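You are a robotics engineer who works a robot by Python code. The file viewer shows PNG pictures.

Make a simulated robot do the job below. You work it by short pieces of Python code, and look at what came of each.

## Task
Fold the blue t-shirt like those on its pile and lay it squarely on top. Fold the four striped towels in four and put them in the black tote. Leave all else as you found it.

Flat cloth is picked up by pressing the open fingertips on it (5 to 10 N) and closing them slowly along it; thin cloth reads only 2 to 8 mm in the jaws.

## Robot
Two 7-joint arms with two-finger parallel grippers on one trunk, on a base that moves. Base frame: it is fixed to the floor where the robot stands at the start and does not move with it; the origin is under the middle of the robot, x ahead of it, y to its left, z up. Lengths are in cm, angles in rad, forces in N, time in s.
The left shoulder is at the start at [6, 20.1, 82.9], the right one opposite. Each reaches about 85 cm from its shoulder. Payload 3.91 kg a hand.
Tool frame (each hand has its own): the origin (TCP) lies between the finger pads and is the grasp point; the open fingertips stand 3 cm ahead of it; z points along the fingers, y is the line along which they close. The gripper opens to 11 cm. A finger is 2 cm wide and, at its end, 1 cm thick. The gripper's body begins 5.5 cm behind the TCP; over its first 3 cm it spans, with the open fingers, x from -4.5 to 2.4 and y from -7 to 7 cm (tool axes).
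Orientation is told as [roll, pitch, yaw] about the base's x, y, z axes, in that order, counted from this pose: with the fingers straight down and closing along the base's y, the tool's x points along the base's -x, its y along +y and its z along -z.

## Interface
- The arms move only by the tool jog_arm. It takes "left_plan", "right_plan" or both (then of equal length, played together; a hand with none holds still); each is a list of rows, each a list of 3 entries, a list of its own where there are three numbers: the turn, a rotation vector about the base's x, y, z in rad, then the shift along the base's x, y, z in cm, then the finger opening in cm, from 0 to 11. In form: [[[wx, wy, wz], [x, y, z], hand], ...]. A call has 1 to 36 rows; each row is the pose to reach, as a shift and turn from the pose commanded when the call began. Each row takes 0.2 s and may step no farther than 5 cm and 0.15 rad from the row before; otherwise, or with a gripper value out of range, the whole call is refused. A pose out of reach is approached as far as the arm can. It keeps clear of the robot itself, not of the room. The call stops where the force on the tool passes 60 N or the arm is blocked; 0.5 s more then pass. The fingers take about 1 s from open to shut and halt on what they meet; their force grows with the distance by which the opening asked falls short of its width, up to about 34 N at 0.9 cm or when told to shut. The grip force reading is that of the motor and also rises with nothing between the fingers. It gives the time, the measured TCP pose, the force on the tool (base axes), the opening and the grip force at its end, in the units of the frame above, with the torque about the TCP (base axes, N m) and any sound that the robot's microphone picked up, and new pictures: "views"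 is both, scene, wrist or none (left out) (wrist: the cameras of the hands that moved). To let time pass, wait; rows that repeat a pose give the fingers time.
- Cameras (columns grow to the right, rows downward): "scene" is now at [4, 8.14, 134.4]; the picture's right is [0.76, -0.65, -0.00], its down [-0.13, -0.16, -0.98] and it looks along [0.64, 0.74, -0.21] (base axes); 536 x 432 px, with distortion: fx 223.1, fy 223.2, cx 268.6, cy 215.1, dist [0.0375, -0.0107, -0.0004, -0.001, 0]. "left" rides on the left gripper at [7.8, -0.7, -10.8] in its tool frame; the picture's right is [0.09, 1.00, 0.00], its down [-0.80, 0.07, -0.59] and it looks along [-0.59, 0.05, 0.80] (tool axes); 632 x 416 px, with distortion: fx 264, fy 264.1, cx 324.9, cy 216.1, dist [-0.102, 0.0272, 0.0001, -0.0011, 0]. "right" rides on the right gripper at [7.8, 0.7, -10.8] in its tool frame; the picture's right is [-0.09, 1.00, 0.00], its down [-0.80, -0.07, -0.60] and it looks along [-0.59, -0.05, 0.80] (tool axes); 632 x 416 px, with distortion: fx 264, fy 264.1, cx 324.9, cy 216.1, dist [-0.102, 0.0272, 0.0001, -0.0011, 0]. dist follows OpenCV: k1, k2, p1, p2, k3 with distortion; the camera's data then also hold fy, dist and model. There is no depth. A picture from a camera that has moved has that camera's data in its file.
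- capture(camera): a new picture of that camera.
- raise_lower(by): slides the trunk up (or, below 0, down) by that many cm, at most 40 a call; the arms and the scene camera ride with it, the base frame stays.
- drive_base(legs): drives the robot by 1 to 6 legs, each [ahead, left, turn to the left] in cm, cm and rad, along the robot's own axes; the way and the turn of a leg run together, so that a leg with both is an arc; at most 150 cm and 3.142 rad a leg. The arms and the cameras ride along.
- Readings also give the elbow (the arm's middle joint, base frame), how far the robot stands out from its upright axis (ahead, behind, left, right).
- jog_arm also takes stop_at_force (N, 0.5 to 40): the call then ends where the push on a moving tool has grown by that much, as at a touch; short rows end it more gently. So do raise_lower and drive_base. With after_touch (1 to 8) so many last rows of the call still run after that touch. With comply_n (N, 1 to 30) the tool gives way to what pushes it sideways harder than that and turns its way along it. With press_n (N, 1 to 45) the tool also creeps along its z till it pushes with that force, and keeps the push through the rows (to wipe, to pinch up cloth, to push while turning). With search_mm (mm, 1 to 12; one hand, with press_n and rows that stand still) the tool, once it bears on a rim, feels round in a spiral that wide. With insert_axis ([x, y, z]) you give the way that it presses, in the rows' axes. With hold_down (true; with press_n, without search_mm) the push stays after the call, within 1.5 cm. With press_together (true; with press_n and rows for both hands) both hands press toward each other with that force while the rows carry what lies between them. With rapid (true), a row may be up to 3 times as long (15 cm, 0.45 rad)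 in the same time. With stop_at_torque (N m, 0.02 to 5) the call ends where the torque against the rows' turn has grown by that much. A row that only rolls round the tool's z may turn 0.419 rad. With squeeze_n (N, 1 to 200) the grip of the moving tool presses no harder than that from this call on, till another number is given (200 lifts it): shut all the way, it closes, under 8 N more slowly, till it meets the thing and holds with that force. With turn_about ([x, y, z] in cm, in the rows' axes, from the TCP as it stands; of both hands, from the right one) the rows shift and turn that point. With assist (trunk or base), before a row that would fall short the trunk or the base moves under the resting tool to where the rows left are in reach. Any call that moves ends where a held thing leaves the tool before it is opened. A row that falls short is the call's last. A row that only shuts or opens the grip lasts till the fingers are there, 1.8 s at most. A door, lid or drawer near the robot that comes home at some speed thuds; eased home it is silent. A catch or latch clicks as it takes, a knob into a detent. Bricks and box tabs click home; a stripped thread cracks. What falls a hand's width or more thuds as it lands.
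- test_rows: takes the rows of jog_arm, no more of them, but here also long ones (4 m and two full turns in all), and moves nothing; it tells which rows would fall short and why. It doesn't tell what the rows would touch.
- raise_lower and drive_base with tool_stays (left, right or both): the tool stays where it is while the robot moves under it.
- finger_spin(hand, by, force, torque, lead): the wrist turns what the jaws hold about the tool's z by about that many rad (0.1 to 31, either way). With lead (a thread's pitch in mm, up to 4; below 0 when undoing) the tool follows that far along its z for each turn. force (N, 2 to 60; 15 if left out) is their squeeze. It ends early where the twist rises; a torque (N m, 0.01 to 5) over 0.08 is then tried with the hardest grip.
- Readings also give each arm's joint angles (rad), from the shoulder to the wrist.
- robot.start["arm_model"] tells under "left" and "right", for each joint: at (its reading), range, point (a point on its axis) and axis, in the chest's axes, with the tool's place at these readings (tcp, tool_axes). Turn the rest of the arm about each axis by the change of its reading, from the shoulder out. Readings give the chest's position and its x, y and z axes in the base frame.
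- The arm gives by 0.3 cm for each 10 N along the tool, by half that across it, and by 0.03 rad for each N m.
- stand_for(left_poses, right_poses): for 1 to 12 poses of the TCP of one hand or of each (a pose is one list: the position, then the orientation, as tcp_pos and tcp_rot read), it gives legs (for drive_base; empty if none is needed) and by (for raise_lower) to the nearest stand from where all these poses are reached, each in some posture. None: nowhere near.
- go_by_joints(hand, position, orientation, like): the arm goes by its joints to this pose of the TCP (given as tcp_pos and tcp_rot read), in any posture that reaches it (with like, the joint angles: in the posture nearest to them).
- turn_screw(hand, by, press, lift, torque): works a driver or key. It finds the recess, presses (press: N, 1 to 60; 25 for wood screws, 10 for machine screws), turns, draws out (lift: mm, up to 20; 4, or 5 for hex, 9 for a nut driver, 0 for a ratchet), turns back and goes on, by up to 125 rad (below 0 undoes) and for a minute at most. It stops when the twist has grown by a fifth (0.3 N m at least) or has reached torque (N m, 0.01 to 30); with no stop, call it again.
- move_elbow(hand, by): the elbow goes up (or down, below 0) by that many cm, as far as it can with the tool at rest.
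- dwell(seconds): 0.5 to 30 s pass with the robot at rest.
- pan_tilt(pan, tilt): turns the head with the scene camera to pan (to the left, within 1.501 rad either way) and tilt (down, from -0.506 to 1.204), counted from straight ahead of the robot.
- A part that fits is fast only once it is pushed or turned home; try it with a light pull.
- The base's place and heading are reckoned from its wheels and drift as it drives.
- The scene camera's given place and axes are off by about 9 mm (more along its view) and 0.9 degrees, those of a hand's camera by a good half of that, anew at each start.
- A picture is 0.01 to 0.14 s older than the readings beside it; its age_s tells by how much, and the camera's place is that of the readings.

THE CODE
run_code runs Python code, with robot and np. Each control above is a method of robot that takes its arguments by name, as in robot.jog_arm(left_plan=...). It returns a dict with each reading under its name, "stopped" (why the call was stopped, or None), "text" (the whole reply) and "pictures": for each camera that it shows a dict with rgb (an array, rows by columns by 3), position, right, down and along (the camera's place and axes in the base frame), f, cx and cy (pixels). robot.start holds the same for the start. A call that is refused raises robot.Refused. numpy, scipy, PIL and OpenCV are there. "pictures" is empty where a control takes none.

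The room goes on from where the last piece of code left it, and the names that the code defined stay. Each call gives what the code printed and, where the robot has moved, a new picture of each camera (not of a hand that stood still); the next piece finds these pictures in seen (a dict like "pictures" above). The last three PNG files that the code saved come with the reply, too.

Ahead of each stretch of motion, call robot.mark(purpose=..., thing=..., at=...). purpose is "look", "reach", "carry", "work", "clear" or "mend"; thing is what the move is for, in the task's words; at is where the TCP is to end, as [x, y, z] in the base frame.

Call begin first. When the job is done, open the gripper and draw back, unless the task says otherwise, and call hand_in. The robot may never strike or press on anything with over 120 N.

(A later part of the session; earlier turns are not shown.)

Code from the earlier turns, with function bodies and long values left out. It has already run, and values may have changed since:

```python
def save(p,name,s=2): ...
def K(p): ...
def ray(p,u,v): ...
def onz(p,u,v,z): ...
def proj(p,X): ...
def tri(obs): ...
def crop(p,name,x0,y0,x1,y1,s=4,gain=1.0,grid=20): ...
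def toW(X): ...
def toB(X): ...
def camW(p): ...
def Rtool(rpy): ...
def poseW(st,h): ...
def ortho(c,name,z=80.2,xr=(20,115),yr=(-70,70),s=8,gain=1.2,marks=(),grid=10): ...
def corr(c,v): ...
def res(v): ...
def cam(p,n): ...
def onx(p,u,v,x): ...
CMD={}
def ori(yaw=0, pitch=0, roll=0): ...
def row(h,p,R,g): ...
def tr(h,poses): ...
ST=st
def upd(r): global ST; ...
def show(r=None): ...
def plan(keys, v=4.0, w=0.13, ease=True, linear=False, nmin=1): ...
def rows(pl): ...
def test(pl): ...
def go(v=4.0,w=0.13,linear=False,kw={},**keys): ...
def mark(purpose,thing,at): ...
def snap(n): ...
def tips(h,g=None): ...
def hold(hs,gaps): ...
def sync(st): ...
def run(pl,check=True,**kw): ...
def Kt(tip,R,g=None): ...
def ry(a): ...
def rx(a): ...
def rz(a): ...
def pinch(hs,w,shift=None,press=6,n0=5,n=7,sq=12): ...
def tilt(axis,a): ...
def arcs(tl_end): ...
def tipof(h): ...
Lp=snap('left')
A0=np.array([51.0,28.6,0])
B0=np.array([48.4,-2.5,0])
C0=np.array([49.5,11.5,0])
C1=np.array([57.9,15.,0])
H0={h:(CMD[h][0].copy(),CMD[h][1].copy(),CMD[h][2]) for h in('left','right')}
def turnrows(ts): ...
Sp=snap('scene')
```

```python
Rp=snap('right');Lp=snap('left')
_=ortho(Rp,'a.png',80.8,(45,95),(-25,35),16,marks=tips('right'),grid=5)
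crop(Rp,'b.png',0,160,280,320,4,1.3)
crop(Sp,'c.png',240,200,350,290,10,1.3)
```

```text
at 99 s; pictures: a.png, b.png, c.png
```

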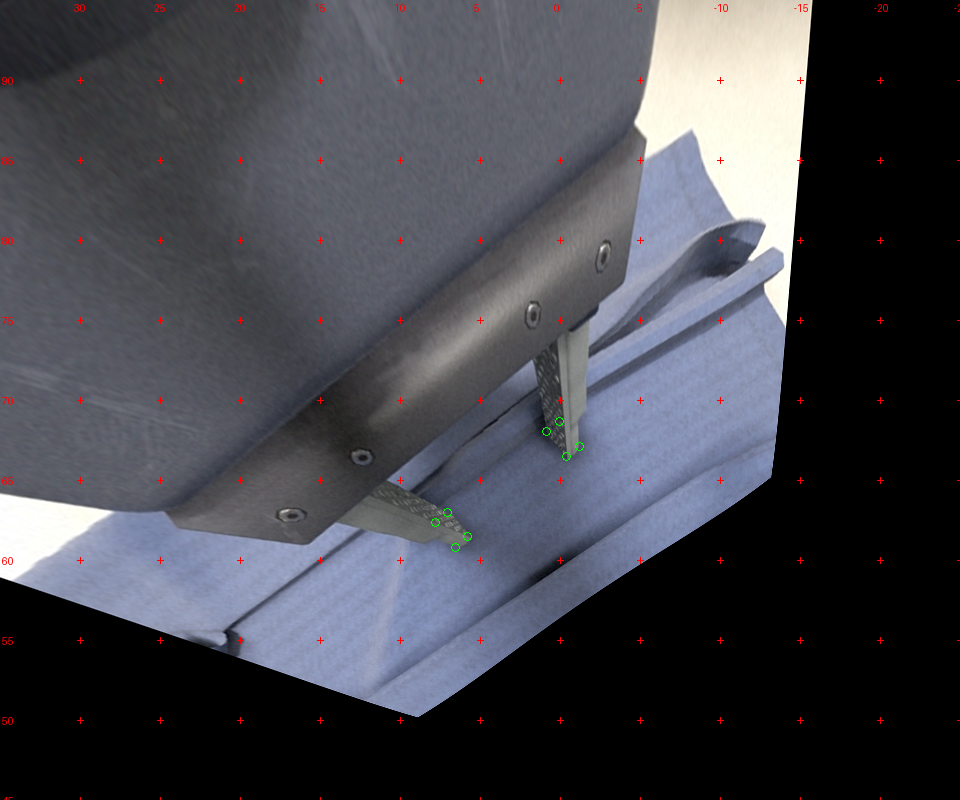

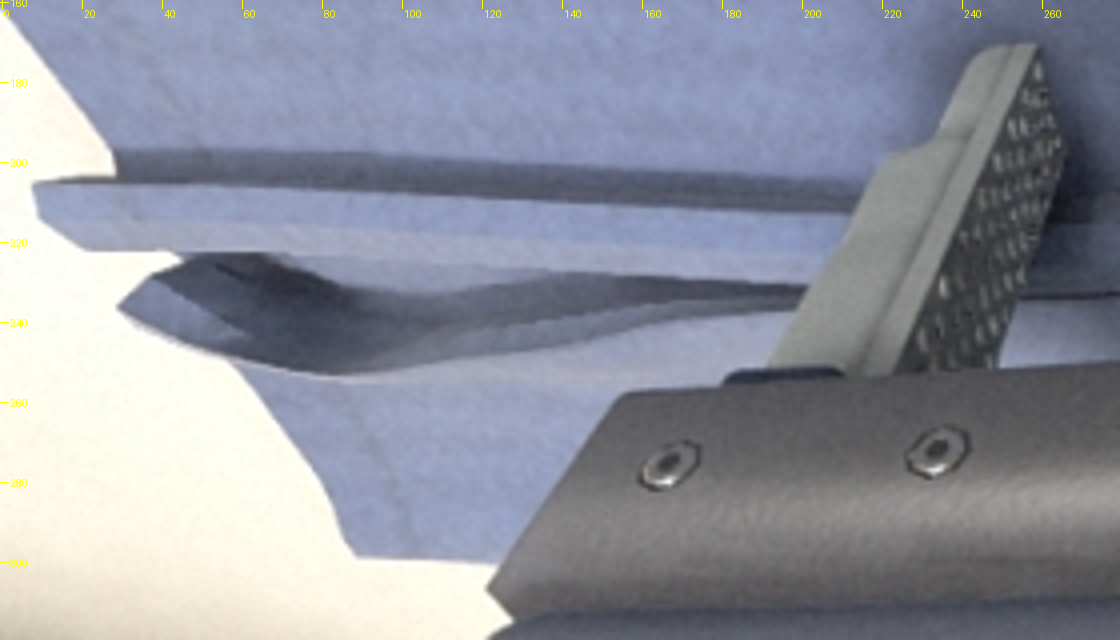

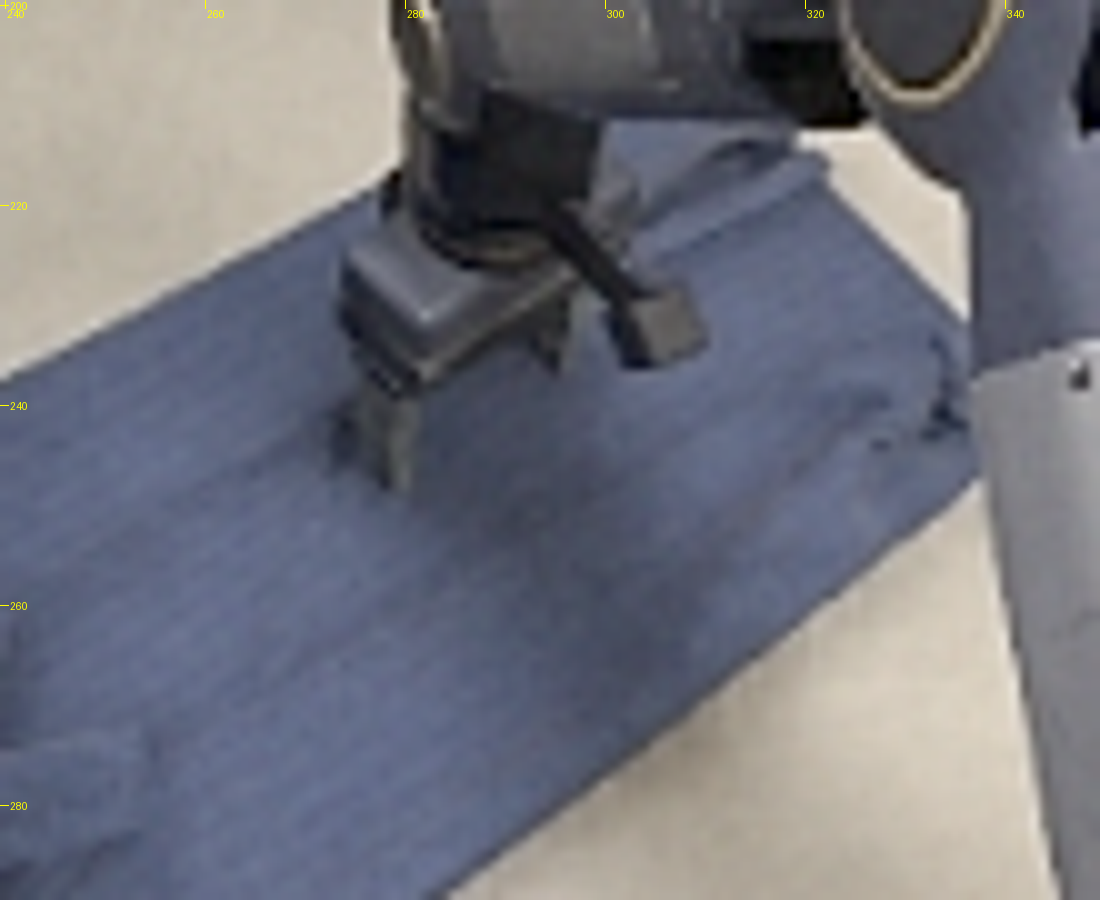

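```python
e2=np.array([-.63,.777,0]);n2=np.array([.777,.63,0])
B1=np.array([86.7,-8.3,0])+15.5*e2-3.3*n2;print(B1)
mark('mend','blue t-shirt: pull from its leading edge',B1+[0,0,83.6])
r=go(right=[([65,3.2,86],ori(33,4),7),Kt(B1+[-2,0.4,85],ori(-5,28),1),Kt(B1+[0,0,83],ori(-16,33),0.6),Kt(B1+[0,0,81.1],ori(-16,33),0.6)],v=3,w=0.14)
r=run(hold(['right'],[0.6]*5),check=False,press_n=4)
show()
H0={h:(CMD[h][0].copy(),CMD[h][1].copy(),CMD[h][2]) for h in('left','right')}
A0=H0['left'][0]*[1,1,0];A1=np.array([41.0,22.5,0])
def turnrows(ts,ang=52):
    pl={}
    for h in H0:
        pl[h]=[]
        for t in ts:
            C=A0+(A1-A0)*t;Rz=rz(ang*t)
            p=C+Rz@(H0[h][0]-A0);p[2]=CMD[h][0][2]
            if h=='right': p=p+(Rz@n2)*0*t
            pl[h].append((p,Rz@H0[h][1],H0[h][2]))
    return pl
pl=turnrows(np.r_[0.02,np.linspace(0.07,0.98,15),1]);print(test(pl),pl['right'][-1][0])
Rp=snap('right');_=ortho(Rp,'a.png',80.8,(55,95),(-25,25),18,marks=tips('right'),grid=5)
```

```text
[74.3709  1.6645  0.    ]
left [44.42 27.14 84.02] dir [ 0.  0. -1.] gap 1.48 grip 0.3 F [1.1 0.3 3.4] elb [ 38.  29. 135.] q [-0.433, 0.915, -0.419, 2.126, -0.101, 0.199, -1.569]
right [72.77  2.11 83.5 ] dir [ 0.53 -0.15 -0.84] gap 2.15 grip 1.1 F [-0.4  0.6  4.5] elb [ 41.   7. 124.] q [-0.602, 1.391, -0.719, 1.335, 0.035, 0.175, 0.698]
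t 103.1 stopped None base [ 7.5 12. ] 0.005 chest z 111.96
every row is in reach [78.17121736 29.42793619 83.5       ]
at 103 s; pictures: scene, right, a.png
```

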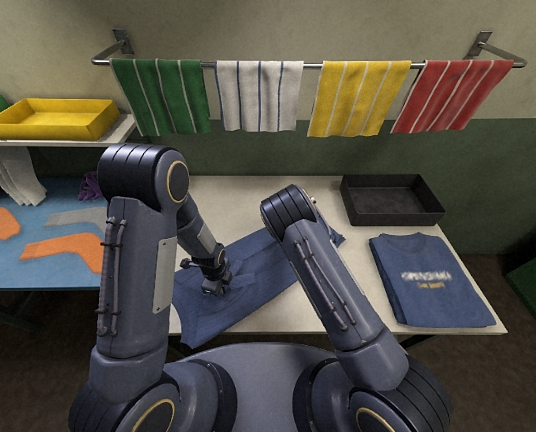

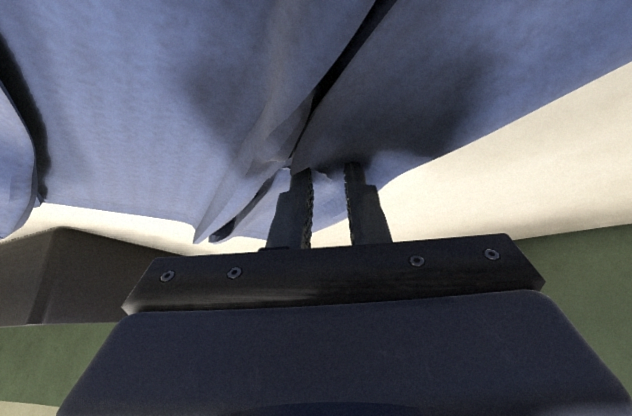

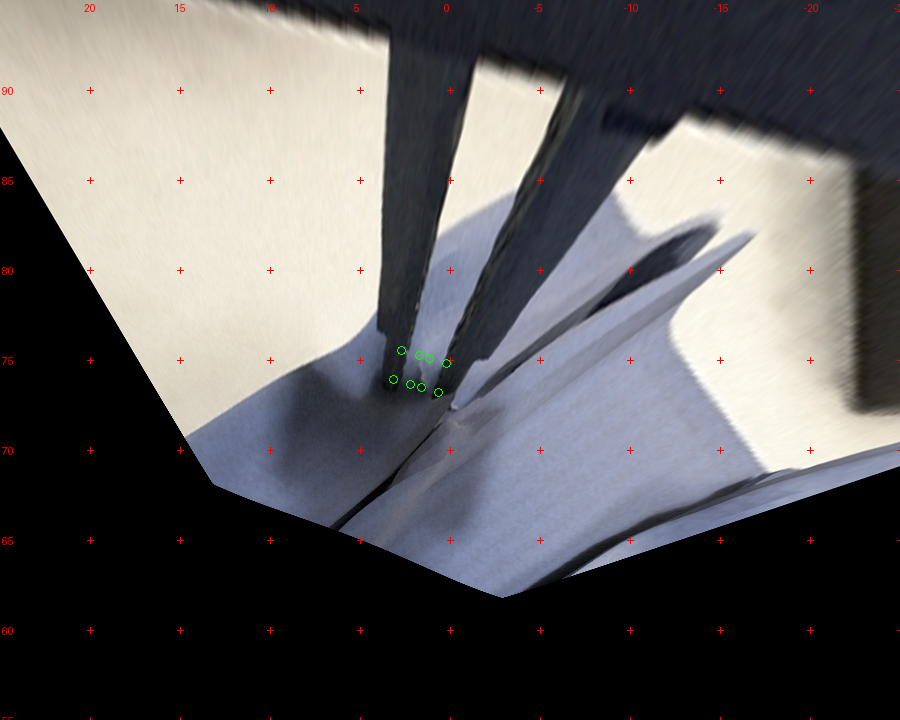

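```python
H0['right']=(H0['right'][0],H0['right'][1],2.7)
mark('work','blue t-shirt: turn it, collar to the table edge',[78,30.5,83.5])
r=run(turnrows(np.r_[0.02,np.linspace(0.07,0.98,15),1],53.5),press_n=4)
show()
Sp=snap('scene');_=ortho(Sp,'a.png',80.6,marks=tips('left')+tips('right'))
```

```text
left [41.02 22.52 83.98] dir [ 0.  0. -1.] gap 1.45 grip 0.1 F [0.9 0.9 3.5] elb [ 36.  22. 135.] q [-0.663, 0.988, -0.471, 2.199, 0.389, 0.148, -0.925]
right [78.17 30.7  83.22] dir [ 0.44  0.33 -0.84] gap 2.73 grip 0.1 F [ 0.2 -0.2  0.1] elb [ 43.   8. 107.] q [-0.449, 1.871, -0.115, 0.086, -0.119, 0.775, -0.162]
t 107.5 stopped None base [ 7.5 12. ] 0.005 chest z 111.95
at 108 s; pictures: scene, right, left, a.png
```

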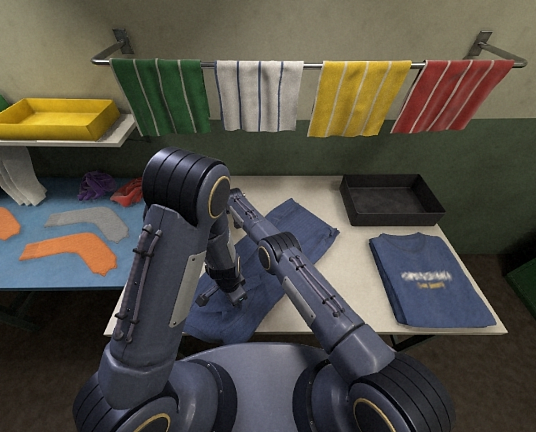

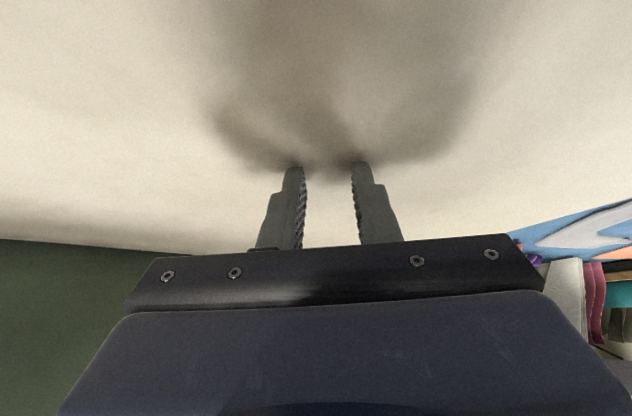

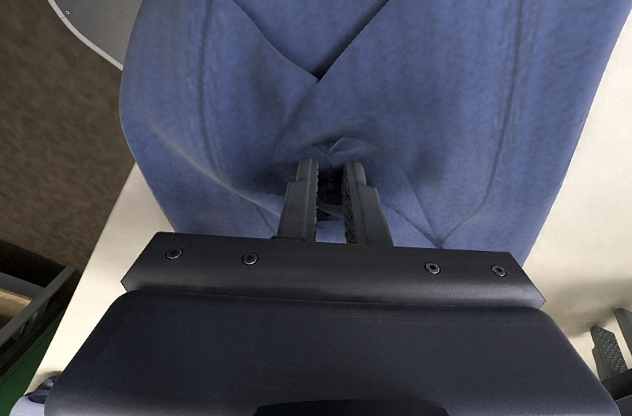

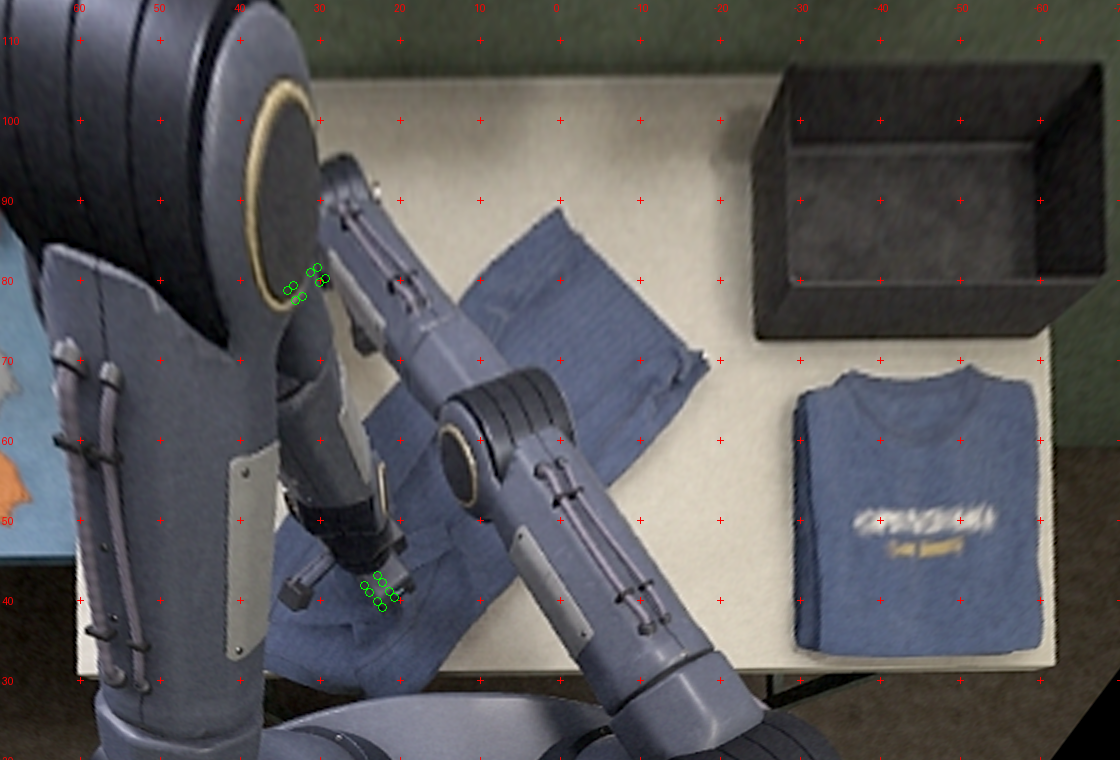

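```python
mark('reach','blue t-shirt: hem, for the cross fold',[84,0,83.5])
r=go(right=[([76,27,89],ori(35,28),4),([66,5,96],ori(50,10),5),([55,-10,97],ori(75,0),5)],left=[([41,22.5,88],None,1.5),([42,24,94],ori(-65),3),([50,22,97],ori(-100),5)],v=4.2,w=0.14)
Sq=snap('scene');Lq=snap('left')
r=upd(robot.drive_base(legs=[[17.3,-1,-0.005]]))
show()
Sp=snap('scene');Lp=snap('left');Rp=snap('right')
_=ortho(Sq,'a.png',80.6);_=ortho(Sp,'b.png',80.6);_=ortho(Rp,'c.png',80.8,(50,100),(-30,30),16,grid=5)
```

```text
left [67.81 20.88 96.87] dir [-0.  0. -1.] gap 4.87 grip 0.0 F [ 0.1  0.1 -0.1] elb [ 48.  27. 141.] q [-0.71, 0.702, -0.529, 1.897, -0.007, 0.712, -1.464]
right [ 72.64 -11.06  97.  ] dir [-0.    0.01 -1.  ] gap 4.93 grip 0.1 F [ 0.1 -0.   0.2] elb [ 50. -18. 139.] q [-0.063, 0.595, -0.08, 1.761, -0.407, 0.829, -1.028]
t 113.5 stopped None base [25.5 11.1] 0.001 chest z 111.94
at 113 s; pictures: scene, right, left, a.png, b.png, c.png
```

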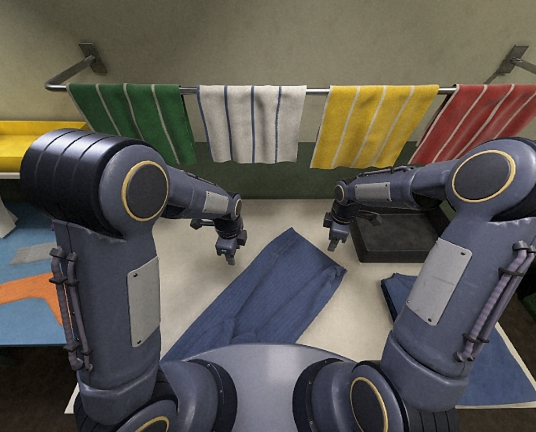

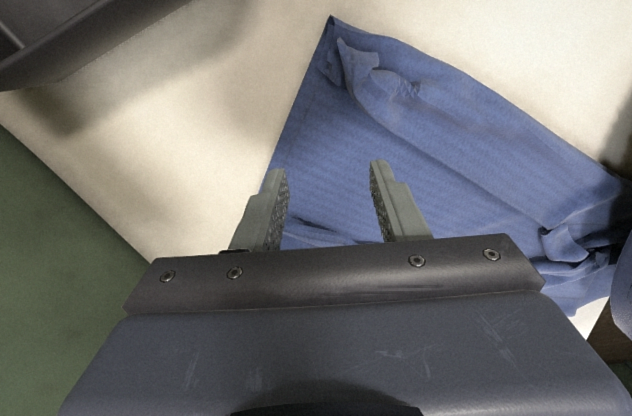

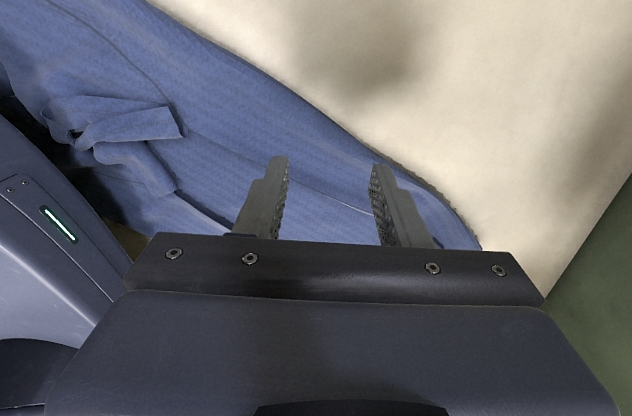

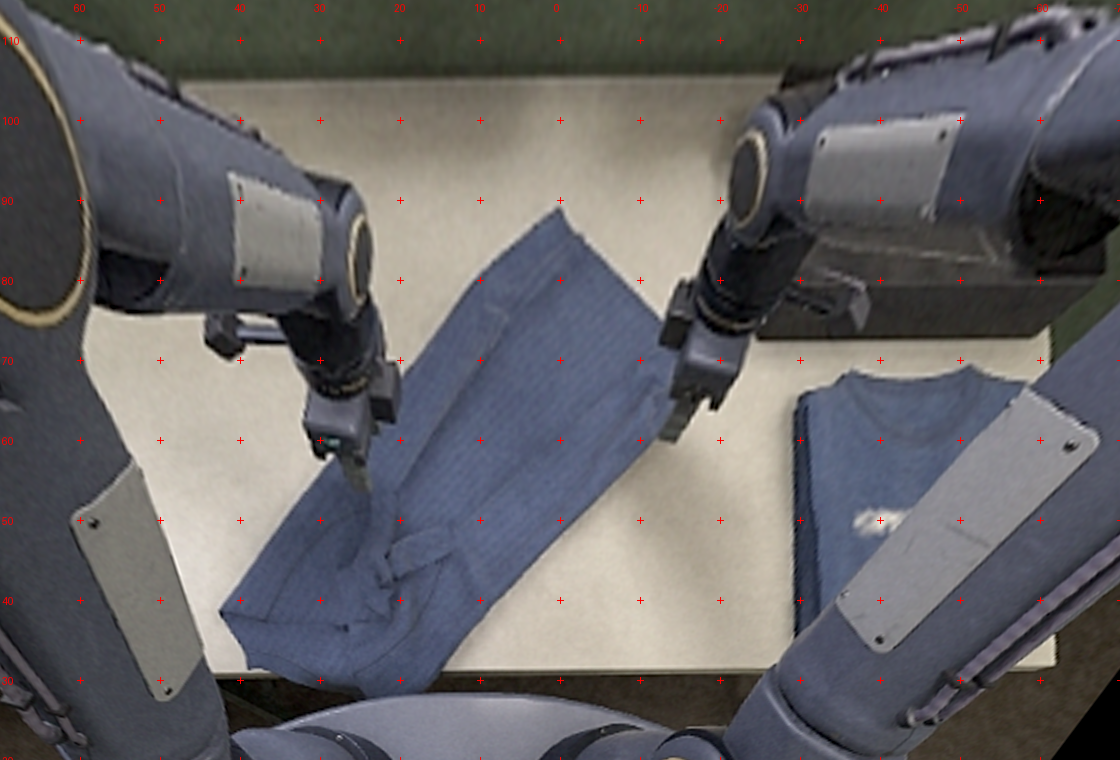

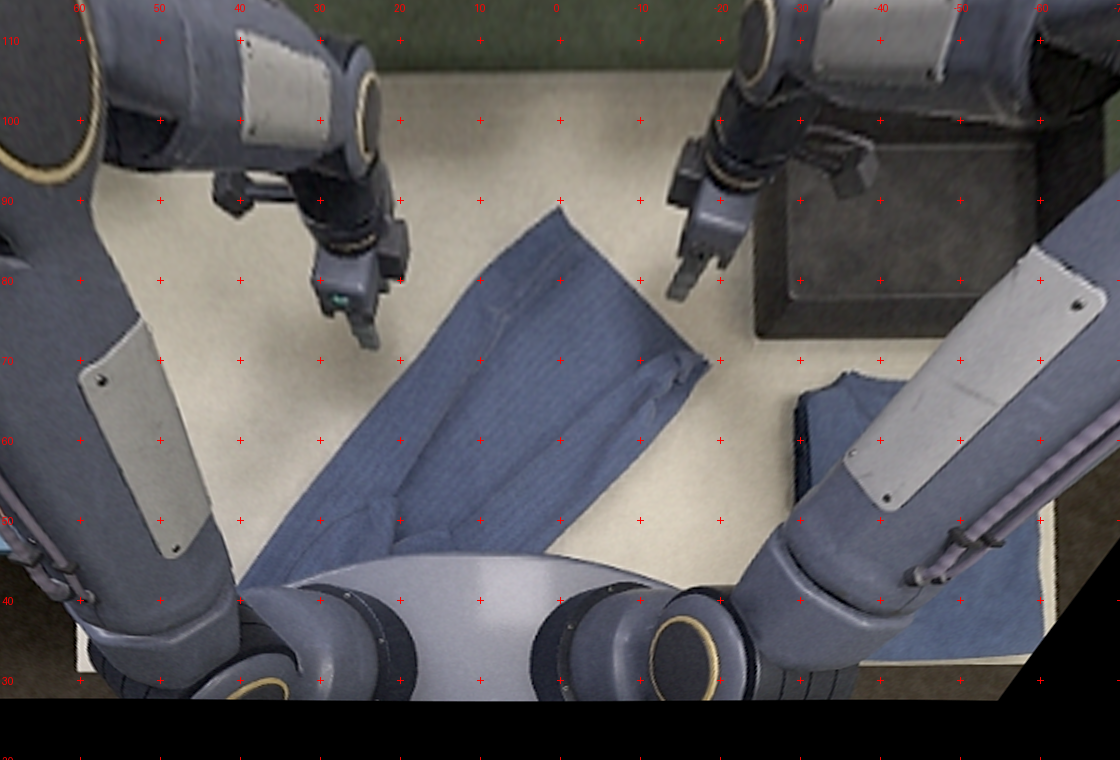

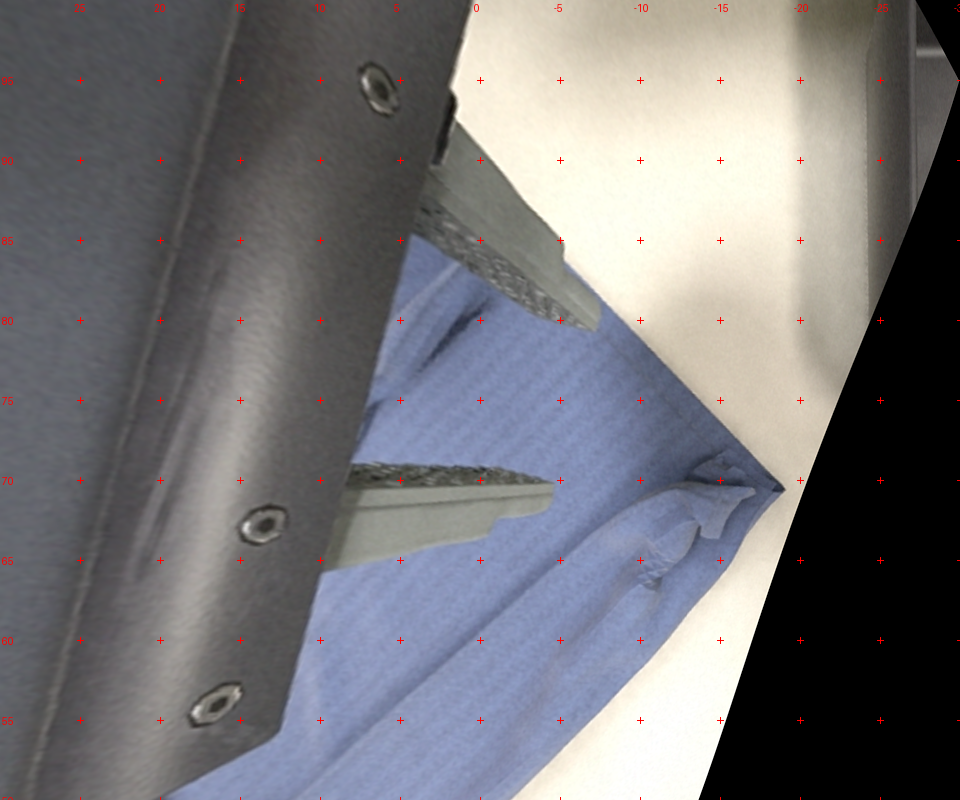

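```python
r=go(left=[([74,11,89.5],ori(-122),5),([83.8,1.0,87.3],ori(-133),5)],right=[([68,-16,96],ori(85),5),([65,-18,95],ori(90),5)],v=3.5)
show()
Lp=snap('left');Rp=snap('right')
_=ortho(Lp,'a.png',80.8,(68,95),(-15,20),28,marks=tips('left'),grid=5)
```

```text
left [83.74  1.07 87.3 ] dir [-0.  0. -1.] gap 4.87 grip 0.2 F [0.1 0.2 0. ] elb [ 60.  16. 122.] q [-0.564, 1.445, -0.246, 0.775, -0.07, 1.1, -1.772]
right [ 64.99 -18.    95.01] dir [ 0.  0. -1.] gap 4.93 grip 0.0 F [ 0.1 -0.  -0.1] elb [ 46. -21. 140.] q [0.138, 0.44, -0.079, 2.019, -0.51, 0.672, -1.381]
t 116.5 stopped None base [25.5 11.1] 0.001 chest z 111.95
at 117 s; pictures: scene, right, left, a.png
```

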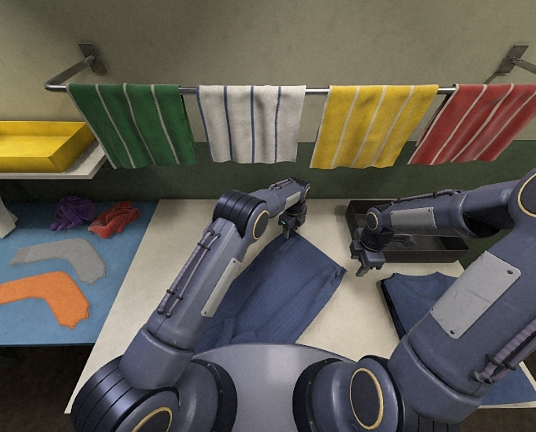

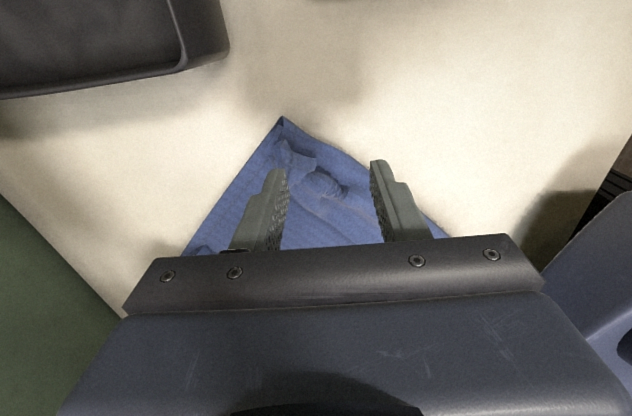

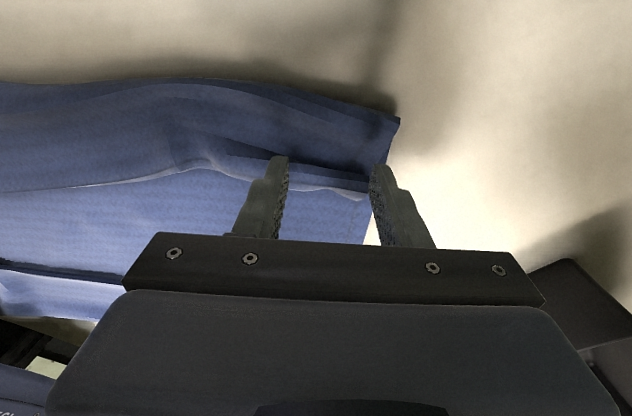

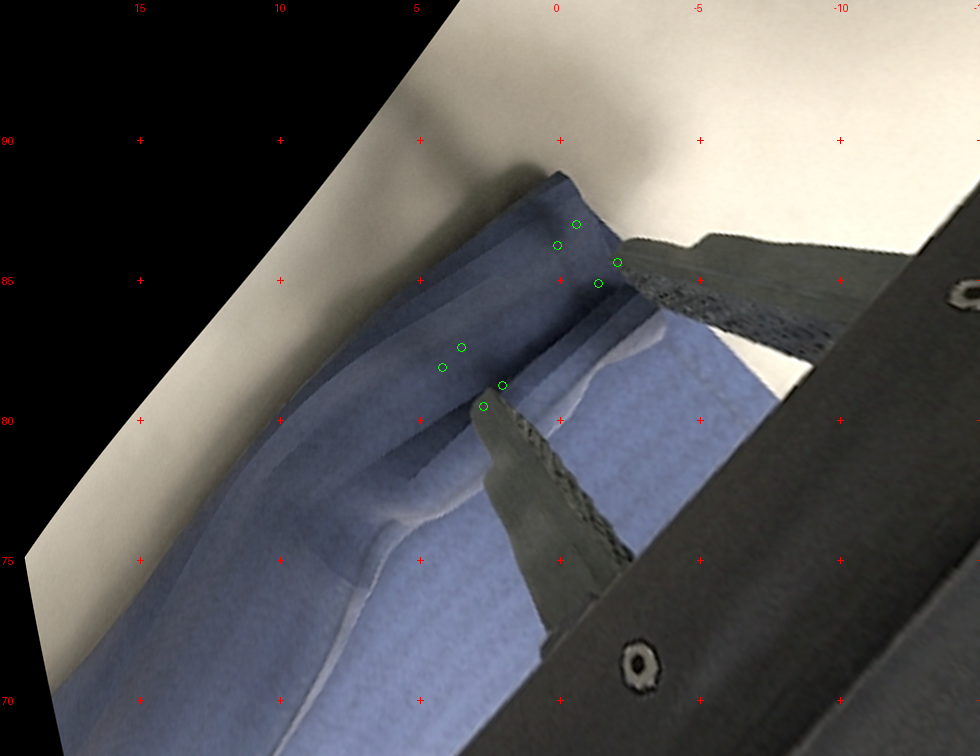

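```python
r=go(left=[([83.1,1.1,83.7],ori(-133),5)],v=2)
r=pinch(['left'],5,shift={'left':[-.5,.5,0]},press=7,n0=7,n=8)
mark('work','blue t-shirt: draw the hem round',[88,32,85])
r=go(left=[([83.2,3,85.2],ori(-131),0)],v=1.2)
show()
Lp=snap('left');Rp=snap('right');Sp=snap('scene')
crop(Lp,'a.png',160,40,460,260,4,1.5);crop(Rp,'b.png',120,100,420,260,4,1.3)
```

```text
pressed [('left', np.float64(83.37), 6.6)]
left [82.66  1.56 83.36] dir [ 0.01 -0.01 -1.  ] gap 0.49 grip 14.1 F [ 1.  -0.8  6.3] elb [ 60.  16. 121.] q [-0.55, 1.477, -0.237, 0.846, -0.08, 0.986, -1.765]
right [ 64.97 -18.01  95.01] dir [ 0.  0. -1.] gap 4.93 grip 0.0 F [-0.1  0.   0. ] elb [ 46. -21. 140.] q [0.138, 0.44, -0.079, 2.019, -0.51, 0.674, -1.381]
t 124.6 stopped None base [25.5 11.1] 0.001 chest z 111.95
left [83.09  3.03 84.95] dir [-0.01  0.   -1.  ] gap 0.49 grip 13.9 F [-0.3 -0.1 -0.2] elb [ 60.  17. 122.] q [-0.538, 1.435, -0.244, 0.867, -0.08, 1.016, -1.758]
right [ 64.98 -18.    95.02] dir [ 0.  0. -1.] gap 4.93 grip 0.1 F [0. 0. 0.] elb [ 46. -22. 140.] q [0.138, 0.438, -0.079, 2.019, -0.51, 0.674, -1.381]
t 125.9 stopped None base [25.5 11.1] 0.001 chest z 111.95
at 126 s; pictures: scene, left, a.png, b.png
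```

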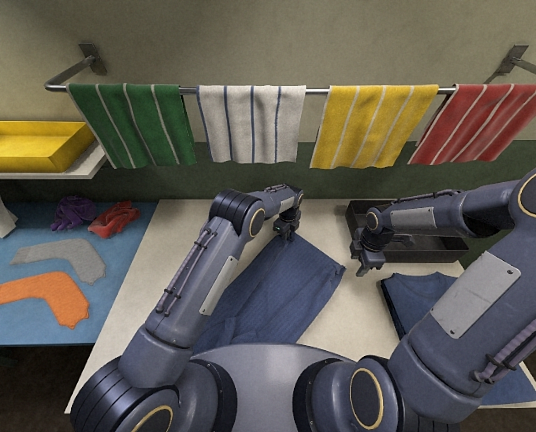

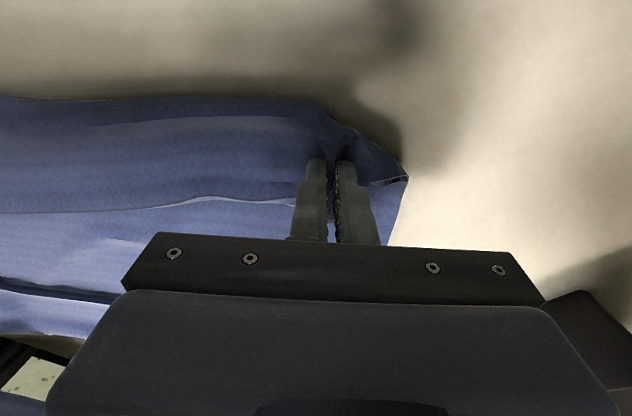

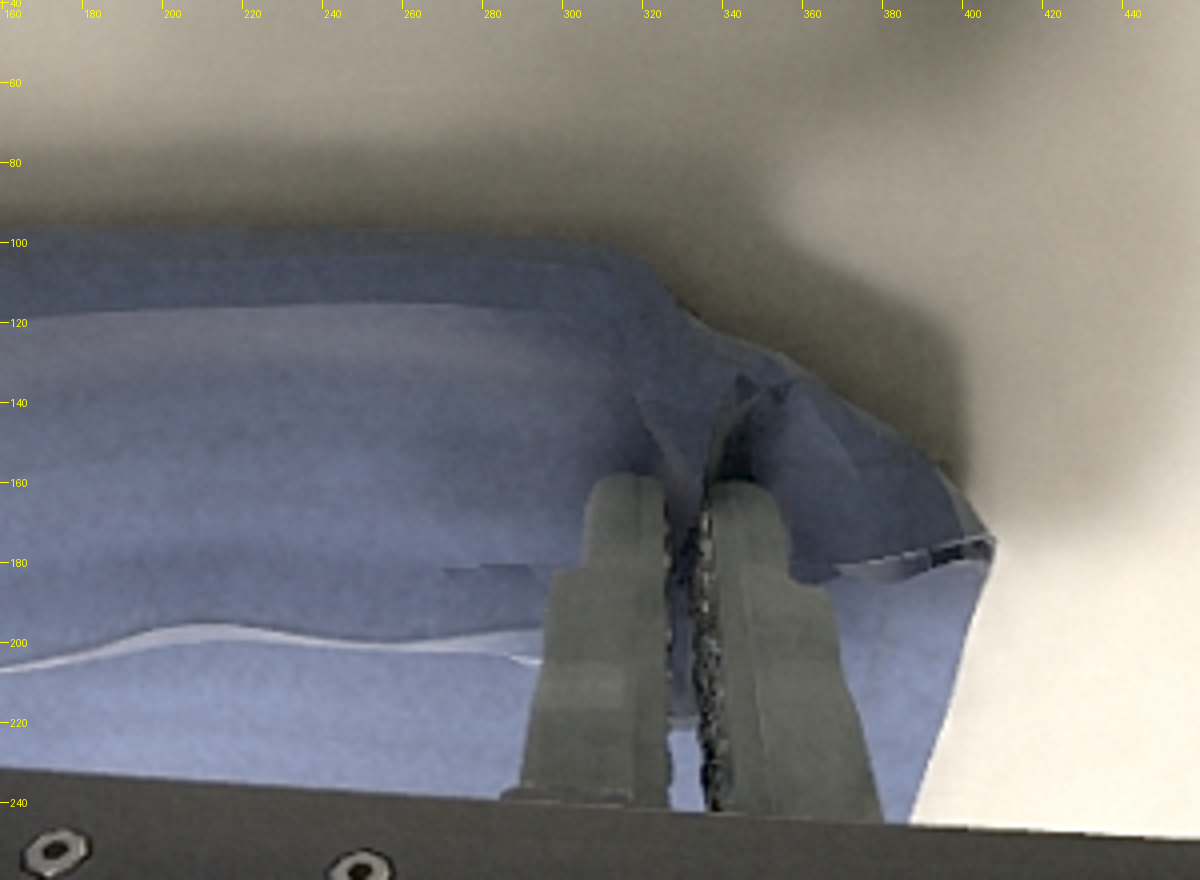

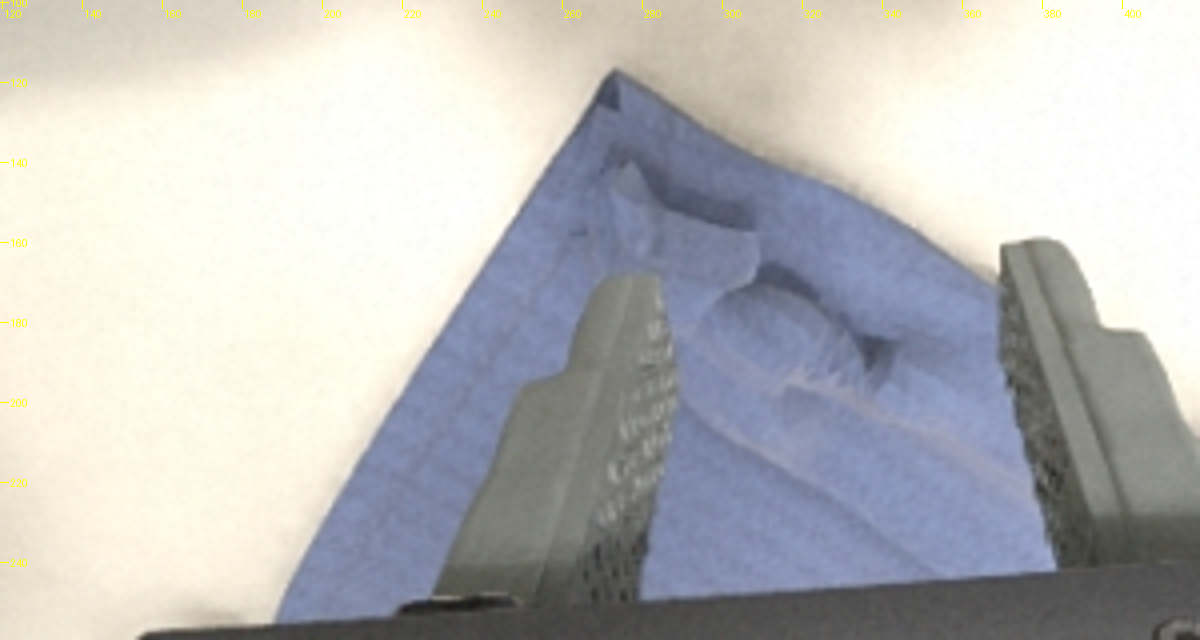

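```python
mark('mend','blue t-shirt: undo the pinch, bear on the lower layer',[79.6,-1.6,83.3])
r=go(left=[([82.7,1.7,83.6],ori(-133),0)],v=1.5)
p=CMD['left'][0].copy()
r=run({'left':[(p+np.array([.9,-.9,0])*t,ori(-133),5*t) for t in np.linspace(.2,1,5)]+[(p+np.array([.9,-.9,0]),ori(-133),5)]},check=False,press_n=2,squeeze_n=200)
r=go(left=[([83.2,0.6,87],ori(-133),5),([80,-1.4,86.3],ori(-133),5)],v=2.5)
show()
Lp=snap('left');_=ortho(Lp,'a.png',80.6,(68,95),(-15,20),28,marks=tips('left'),grid=5)
```

```text
left [80.01 -1.47 86.36] dir [ 0. -0. -1.] gap 5.05 grip 0.0 F [ 0.3 -0.   0. ] elb [ 58.  14. 124.] q [-0.632, 1.417, -0.22, 0.915, -0.091, 1.004, -1.686]
right [ 64.98 -18.01  95.01] dir [ 0.  0. -1.] gap 4.93 grip 0.1 F [-0.1  0.   0.1] elb [ 46. -21. 140.] q [0.138, 0.44, -0.079, 2.019, -0.51, 0.674, -1.381]
t 130.2 stopped None base [25.5 11.1] 0.001 chest z 111.95
at 130 s; pictures: scene, left, a.png
```

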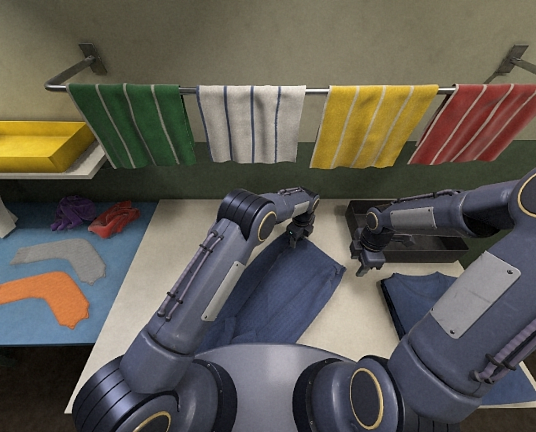

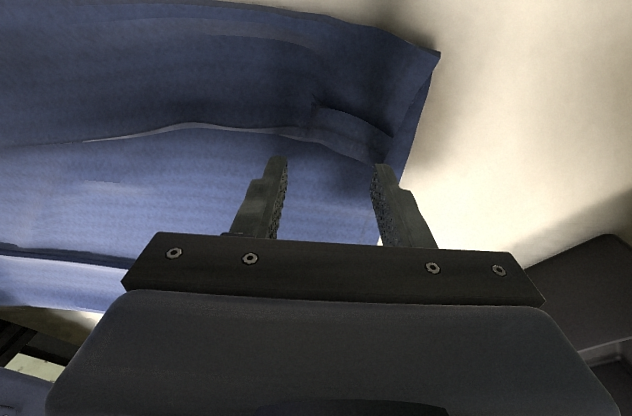

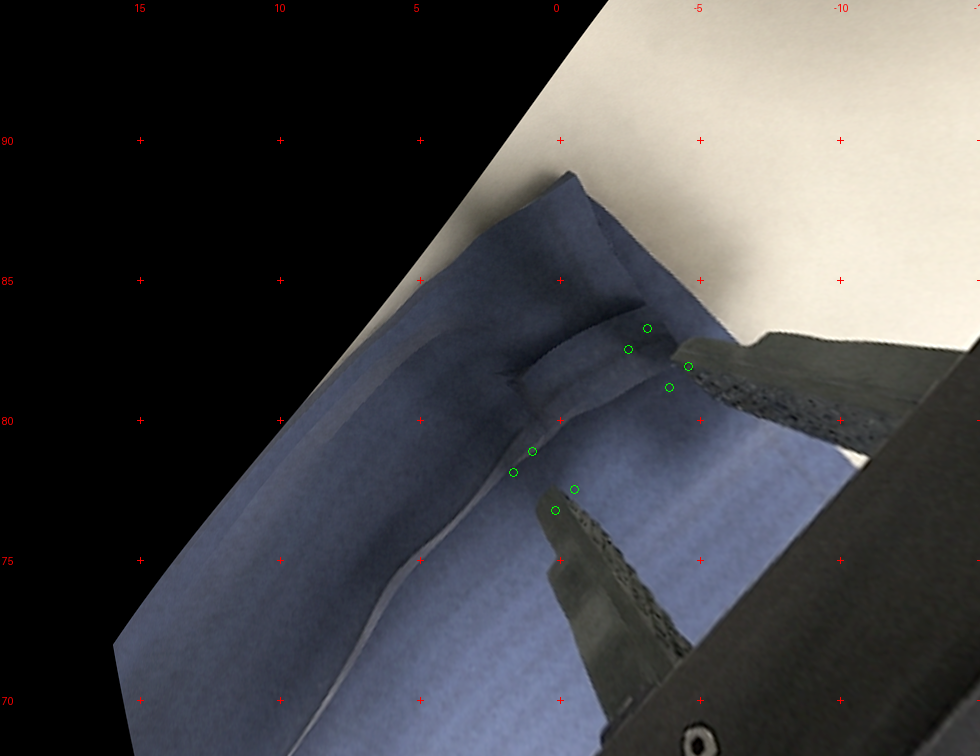

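```python
r=go(left=[([78.9,-2.5,85],ori(-133),5),([78.8,-2.6,83.5],ori(-133),5)],v=2)
r=run(hold(['left'],[5]*4),check=False,press_n=4)
P0=CMD['left'][0].copy();A=np.array([41,22.5,P0[2]])
ts=np.r_[0.02,np.linspace(0.06,0.98,19),1]
pl={'left':[(A+rz(41*t)@(P0-A)*(1+0.045*t),ori(-133+43*t),5) for t in ts]}
print(pl['left'][-1][0])
mark('work','blue t-shirt: slide the hem round',pl['left'][-1][0])
r=run(pl,press_n=4)
show()
Sp=snap('scene');Lp=snap('left');_=ortho(Sp,'a.png',80.6,marks=tips('left'))
```

```text
[87.99369435 28.70001351 83.16      ]
left [88.01 28.65 83.15] dir [-0. -0. -1.] gap 5.05 grip 0.1 F [ 0.2 -1.5  3.9] elb [ 63.  30. 123.] q [-0.14, 1.264, -0.333, 1.004, -0.033, 0.902, -1.513]
right [ 64.97 -17.96  95.03] dir [ 0.  0. -1.] gap 4.93 grip 0.1 F [0.  0.1 0. ] elb [ 46. -22. 140.] q [0.138, 0.44, -0.079, 2.019, -0.51, 0.672, -1.382]
t 136.8 stopped None base [25.5 11.1] 0.001 chest z 111.95
at 137 s; pictures: scene, left, a.png
```

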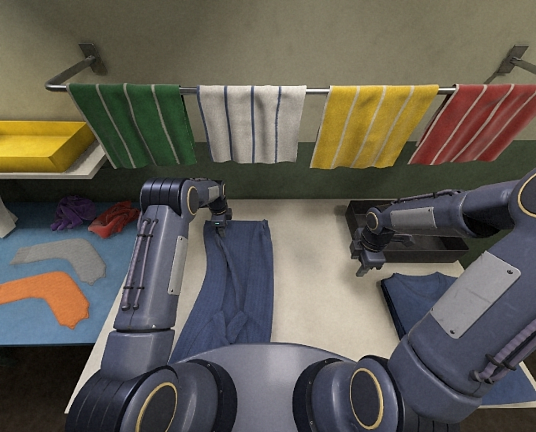

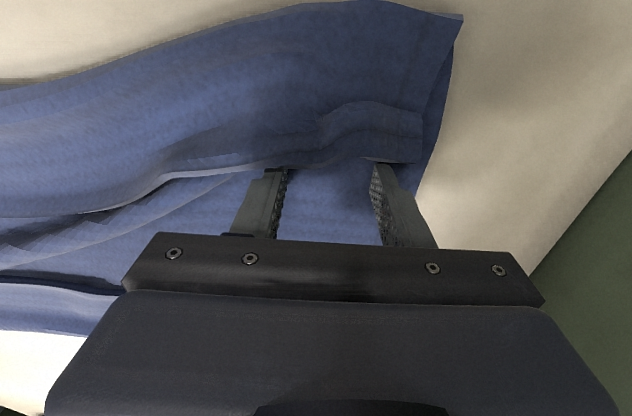

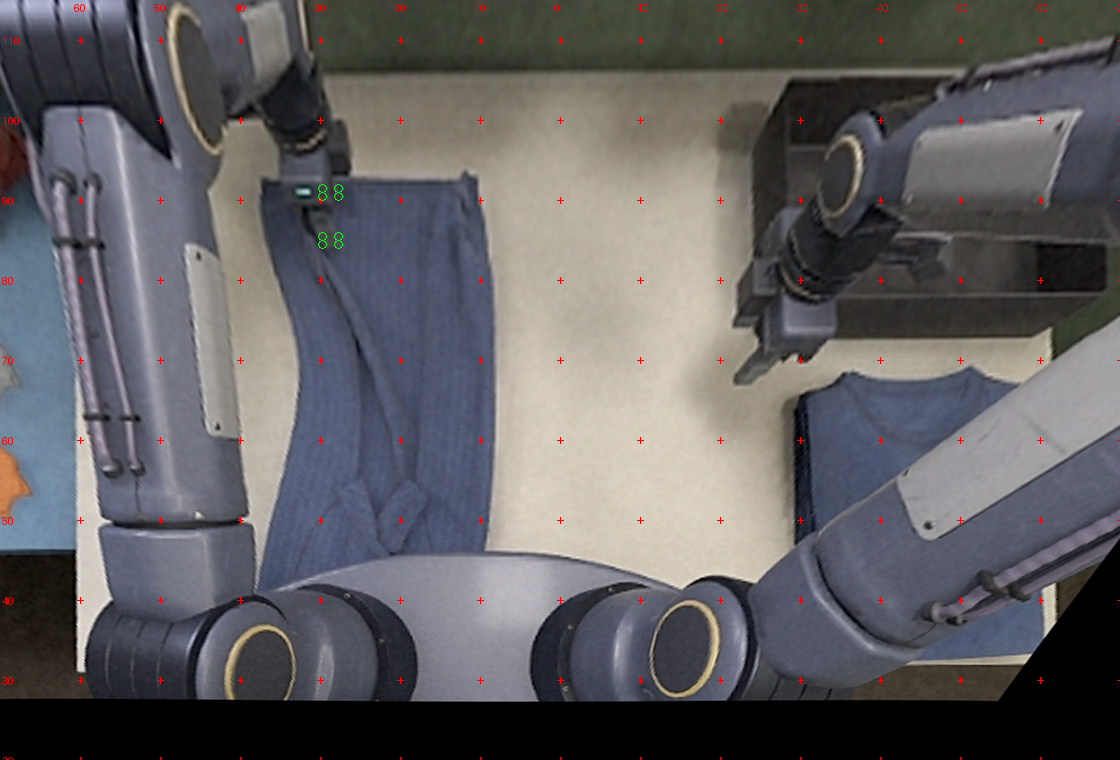

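```python
mark('clear','blue t-shirt',[72,30,95])
r=go(left=[([88,27.8,85.5],None,5),([85,28,87.5],None,5),([72,30,94],ry(-15)@ori(-90),6)],right=[(None,None,5),([66,-15,96],None,5),([70,-8,97],ry(-15)@ori(90),6)],v=3.5)
mark('reach','blue t-shirt: both shoulders at the table edge',[27,33,83])
r=upd(robot.drive_base(legs=[[-38,12,0]]))
show()
Sp=snap('scene');Lp=snap('left');Rp=snap('right')
_=ortho(Sp,'a.png',80.6,xr=(10,110));_=ortho(Lp,'b.png',80.6,(10,60),(-5,55),16,grid=5);_=ortho(Rp,'c.png',80.6,(10,60),(-5,55),16,grid=5)
```

```text
left [34.54 42.44 93.77] dir [ 0.26  0.   -0.97] gap 6.03 grip 0.1 F [0.2 0.  0.2] elb [ 13.  44. 140.] q [-0.454, 0.661, -0.513, 2.004, -0.185, 0.295, -1.368]
right [32.75  4.29 97.01] dir [ 0.26  0.   -0.97] gap 6.03 grip 0.1 F [-0.1  0.   0.2] elb [ 10.  -4. 141.] q [-0.208, 0.482, -0.152, 2.065, -0.712, 0.449, -0.911]
t 142.7 stopped None base [-12.   22.6] 0.005 chest z 111.95
at 143 s; pictures: scene, right, left, a.png, b.png, c.png
```

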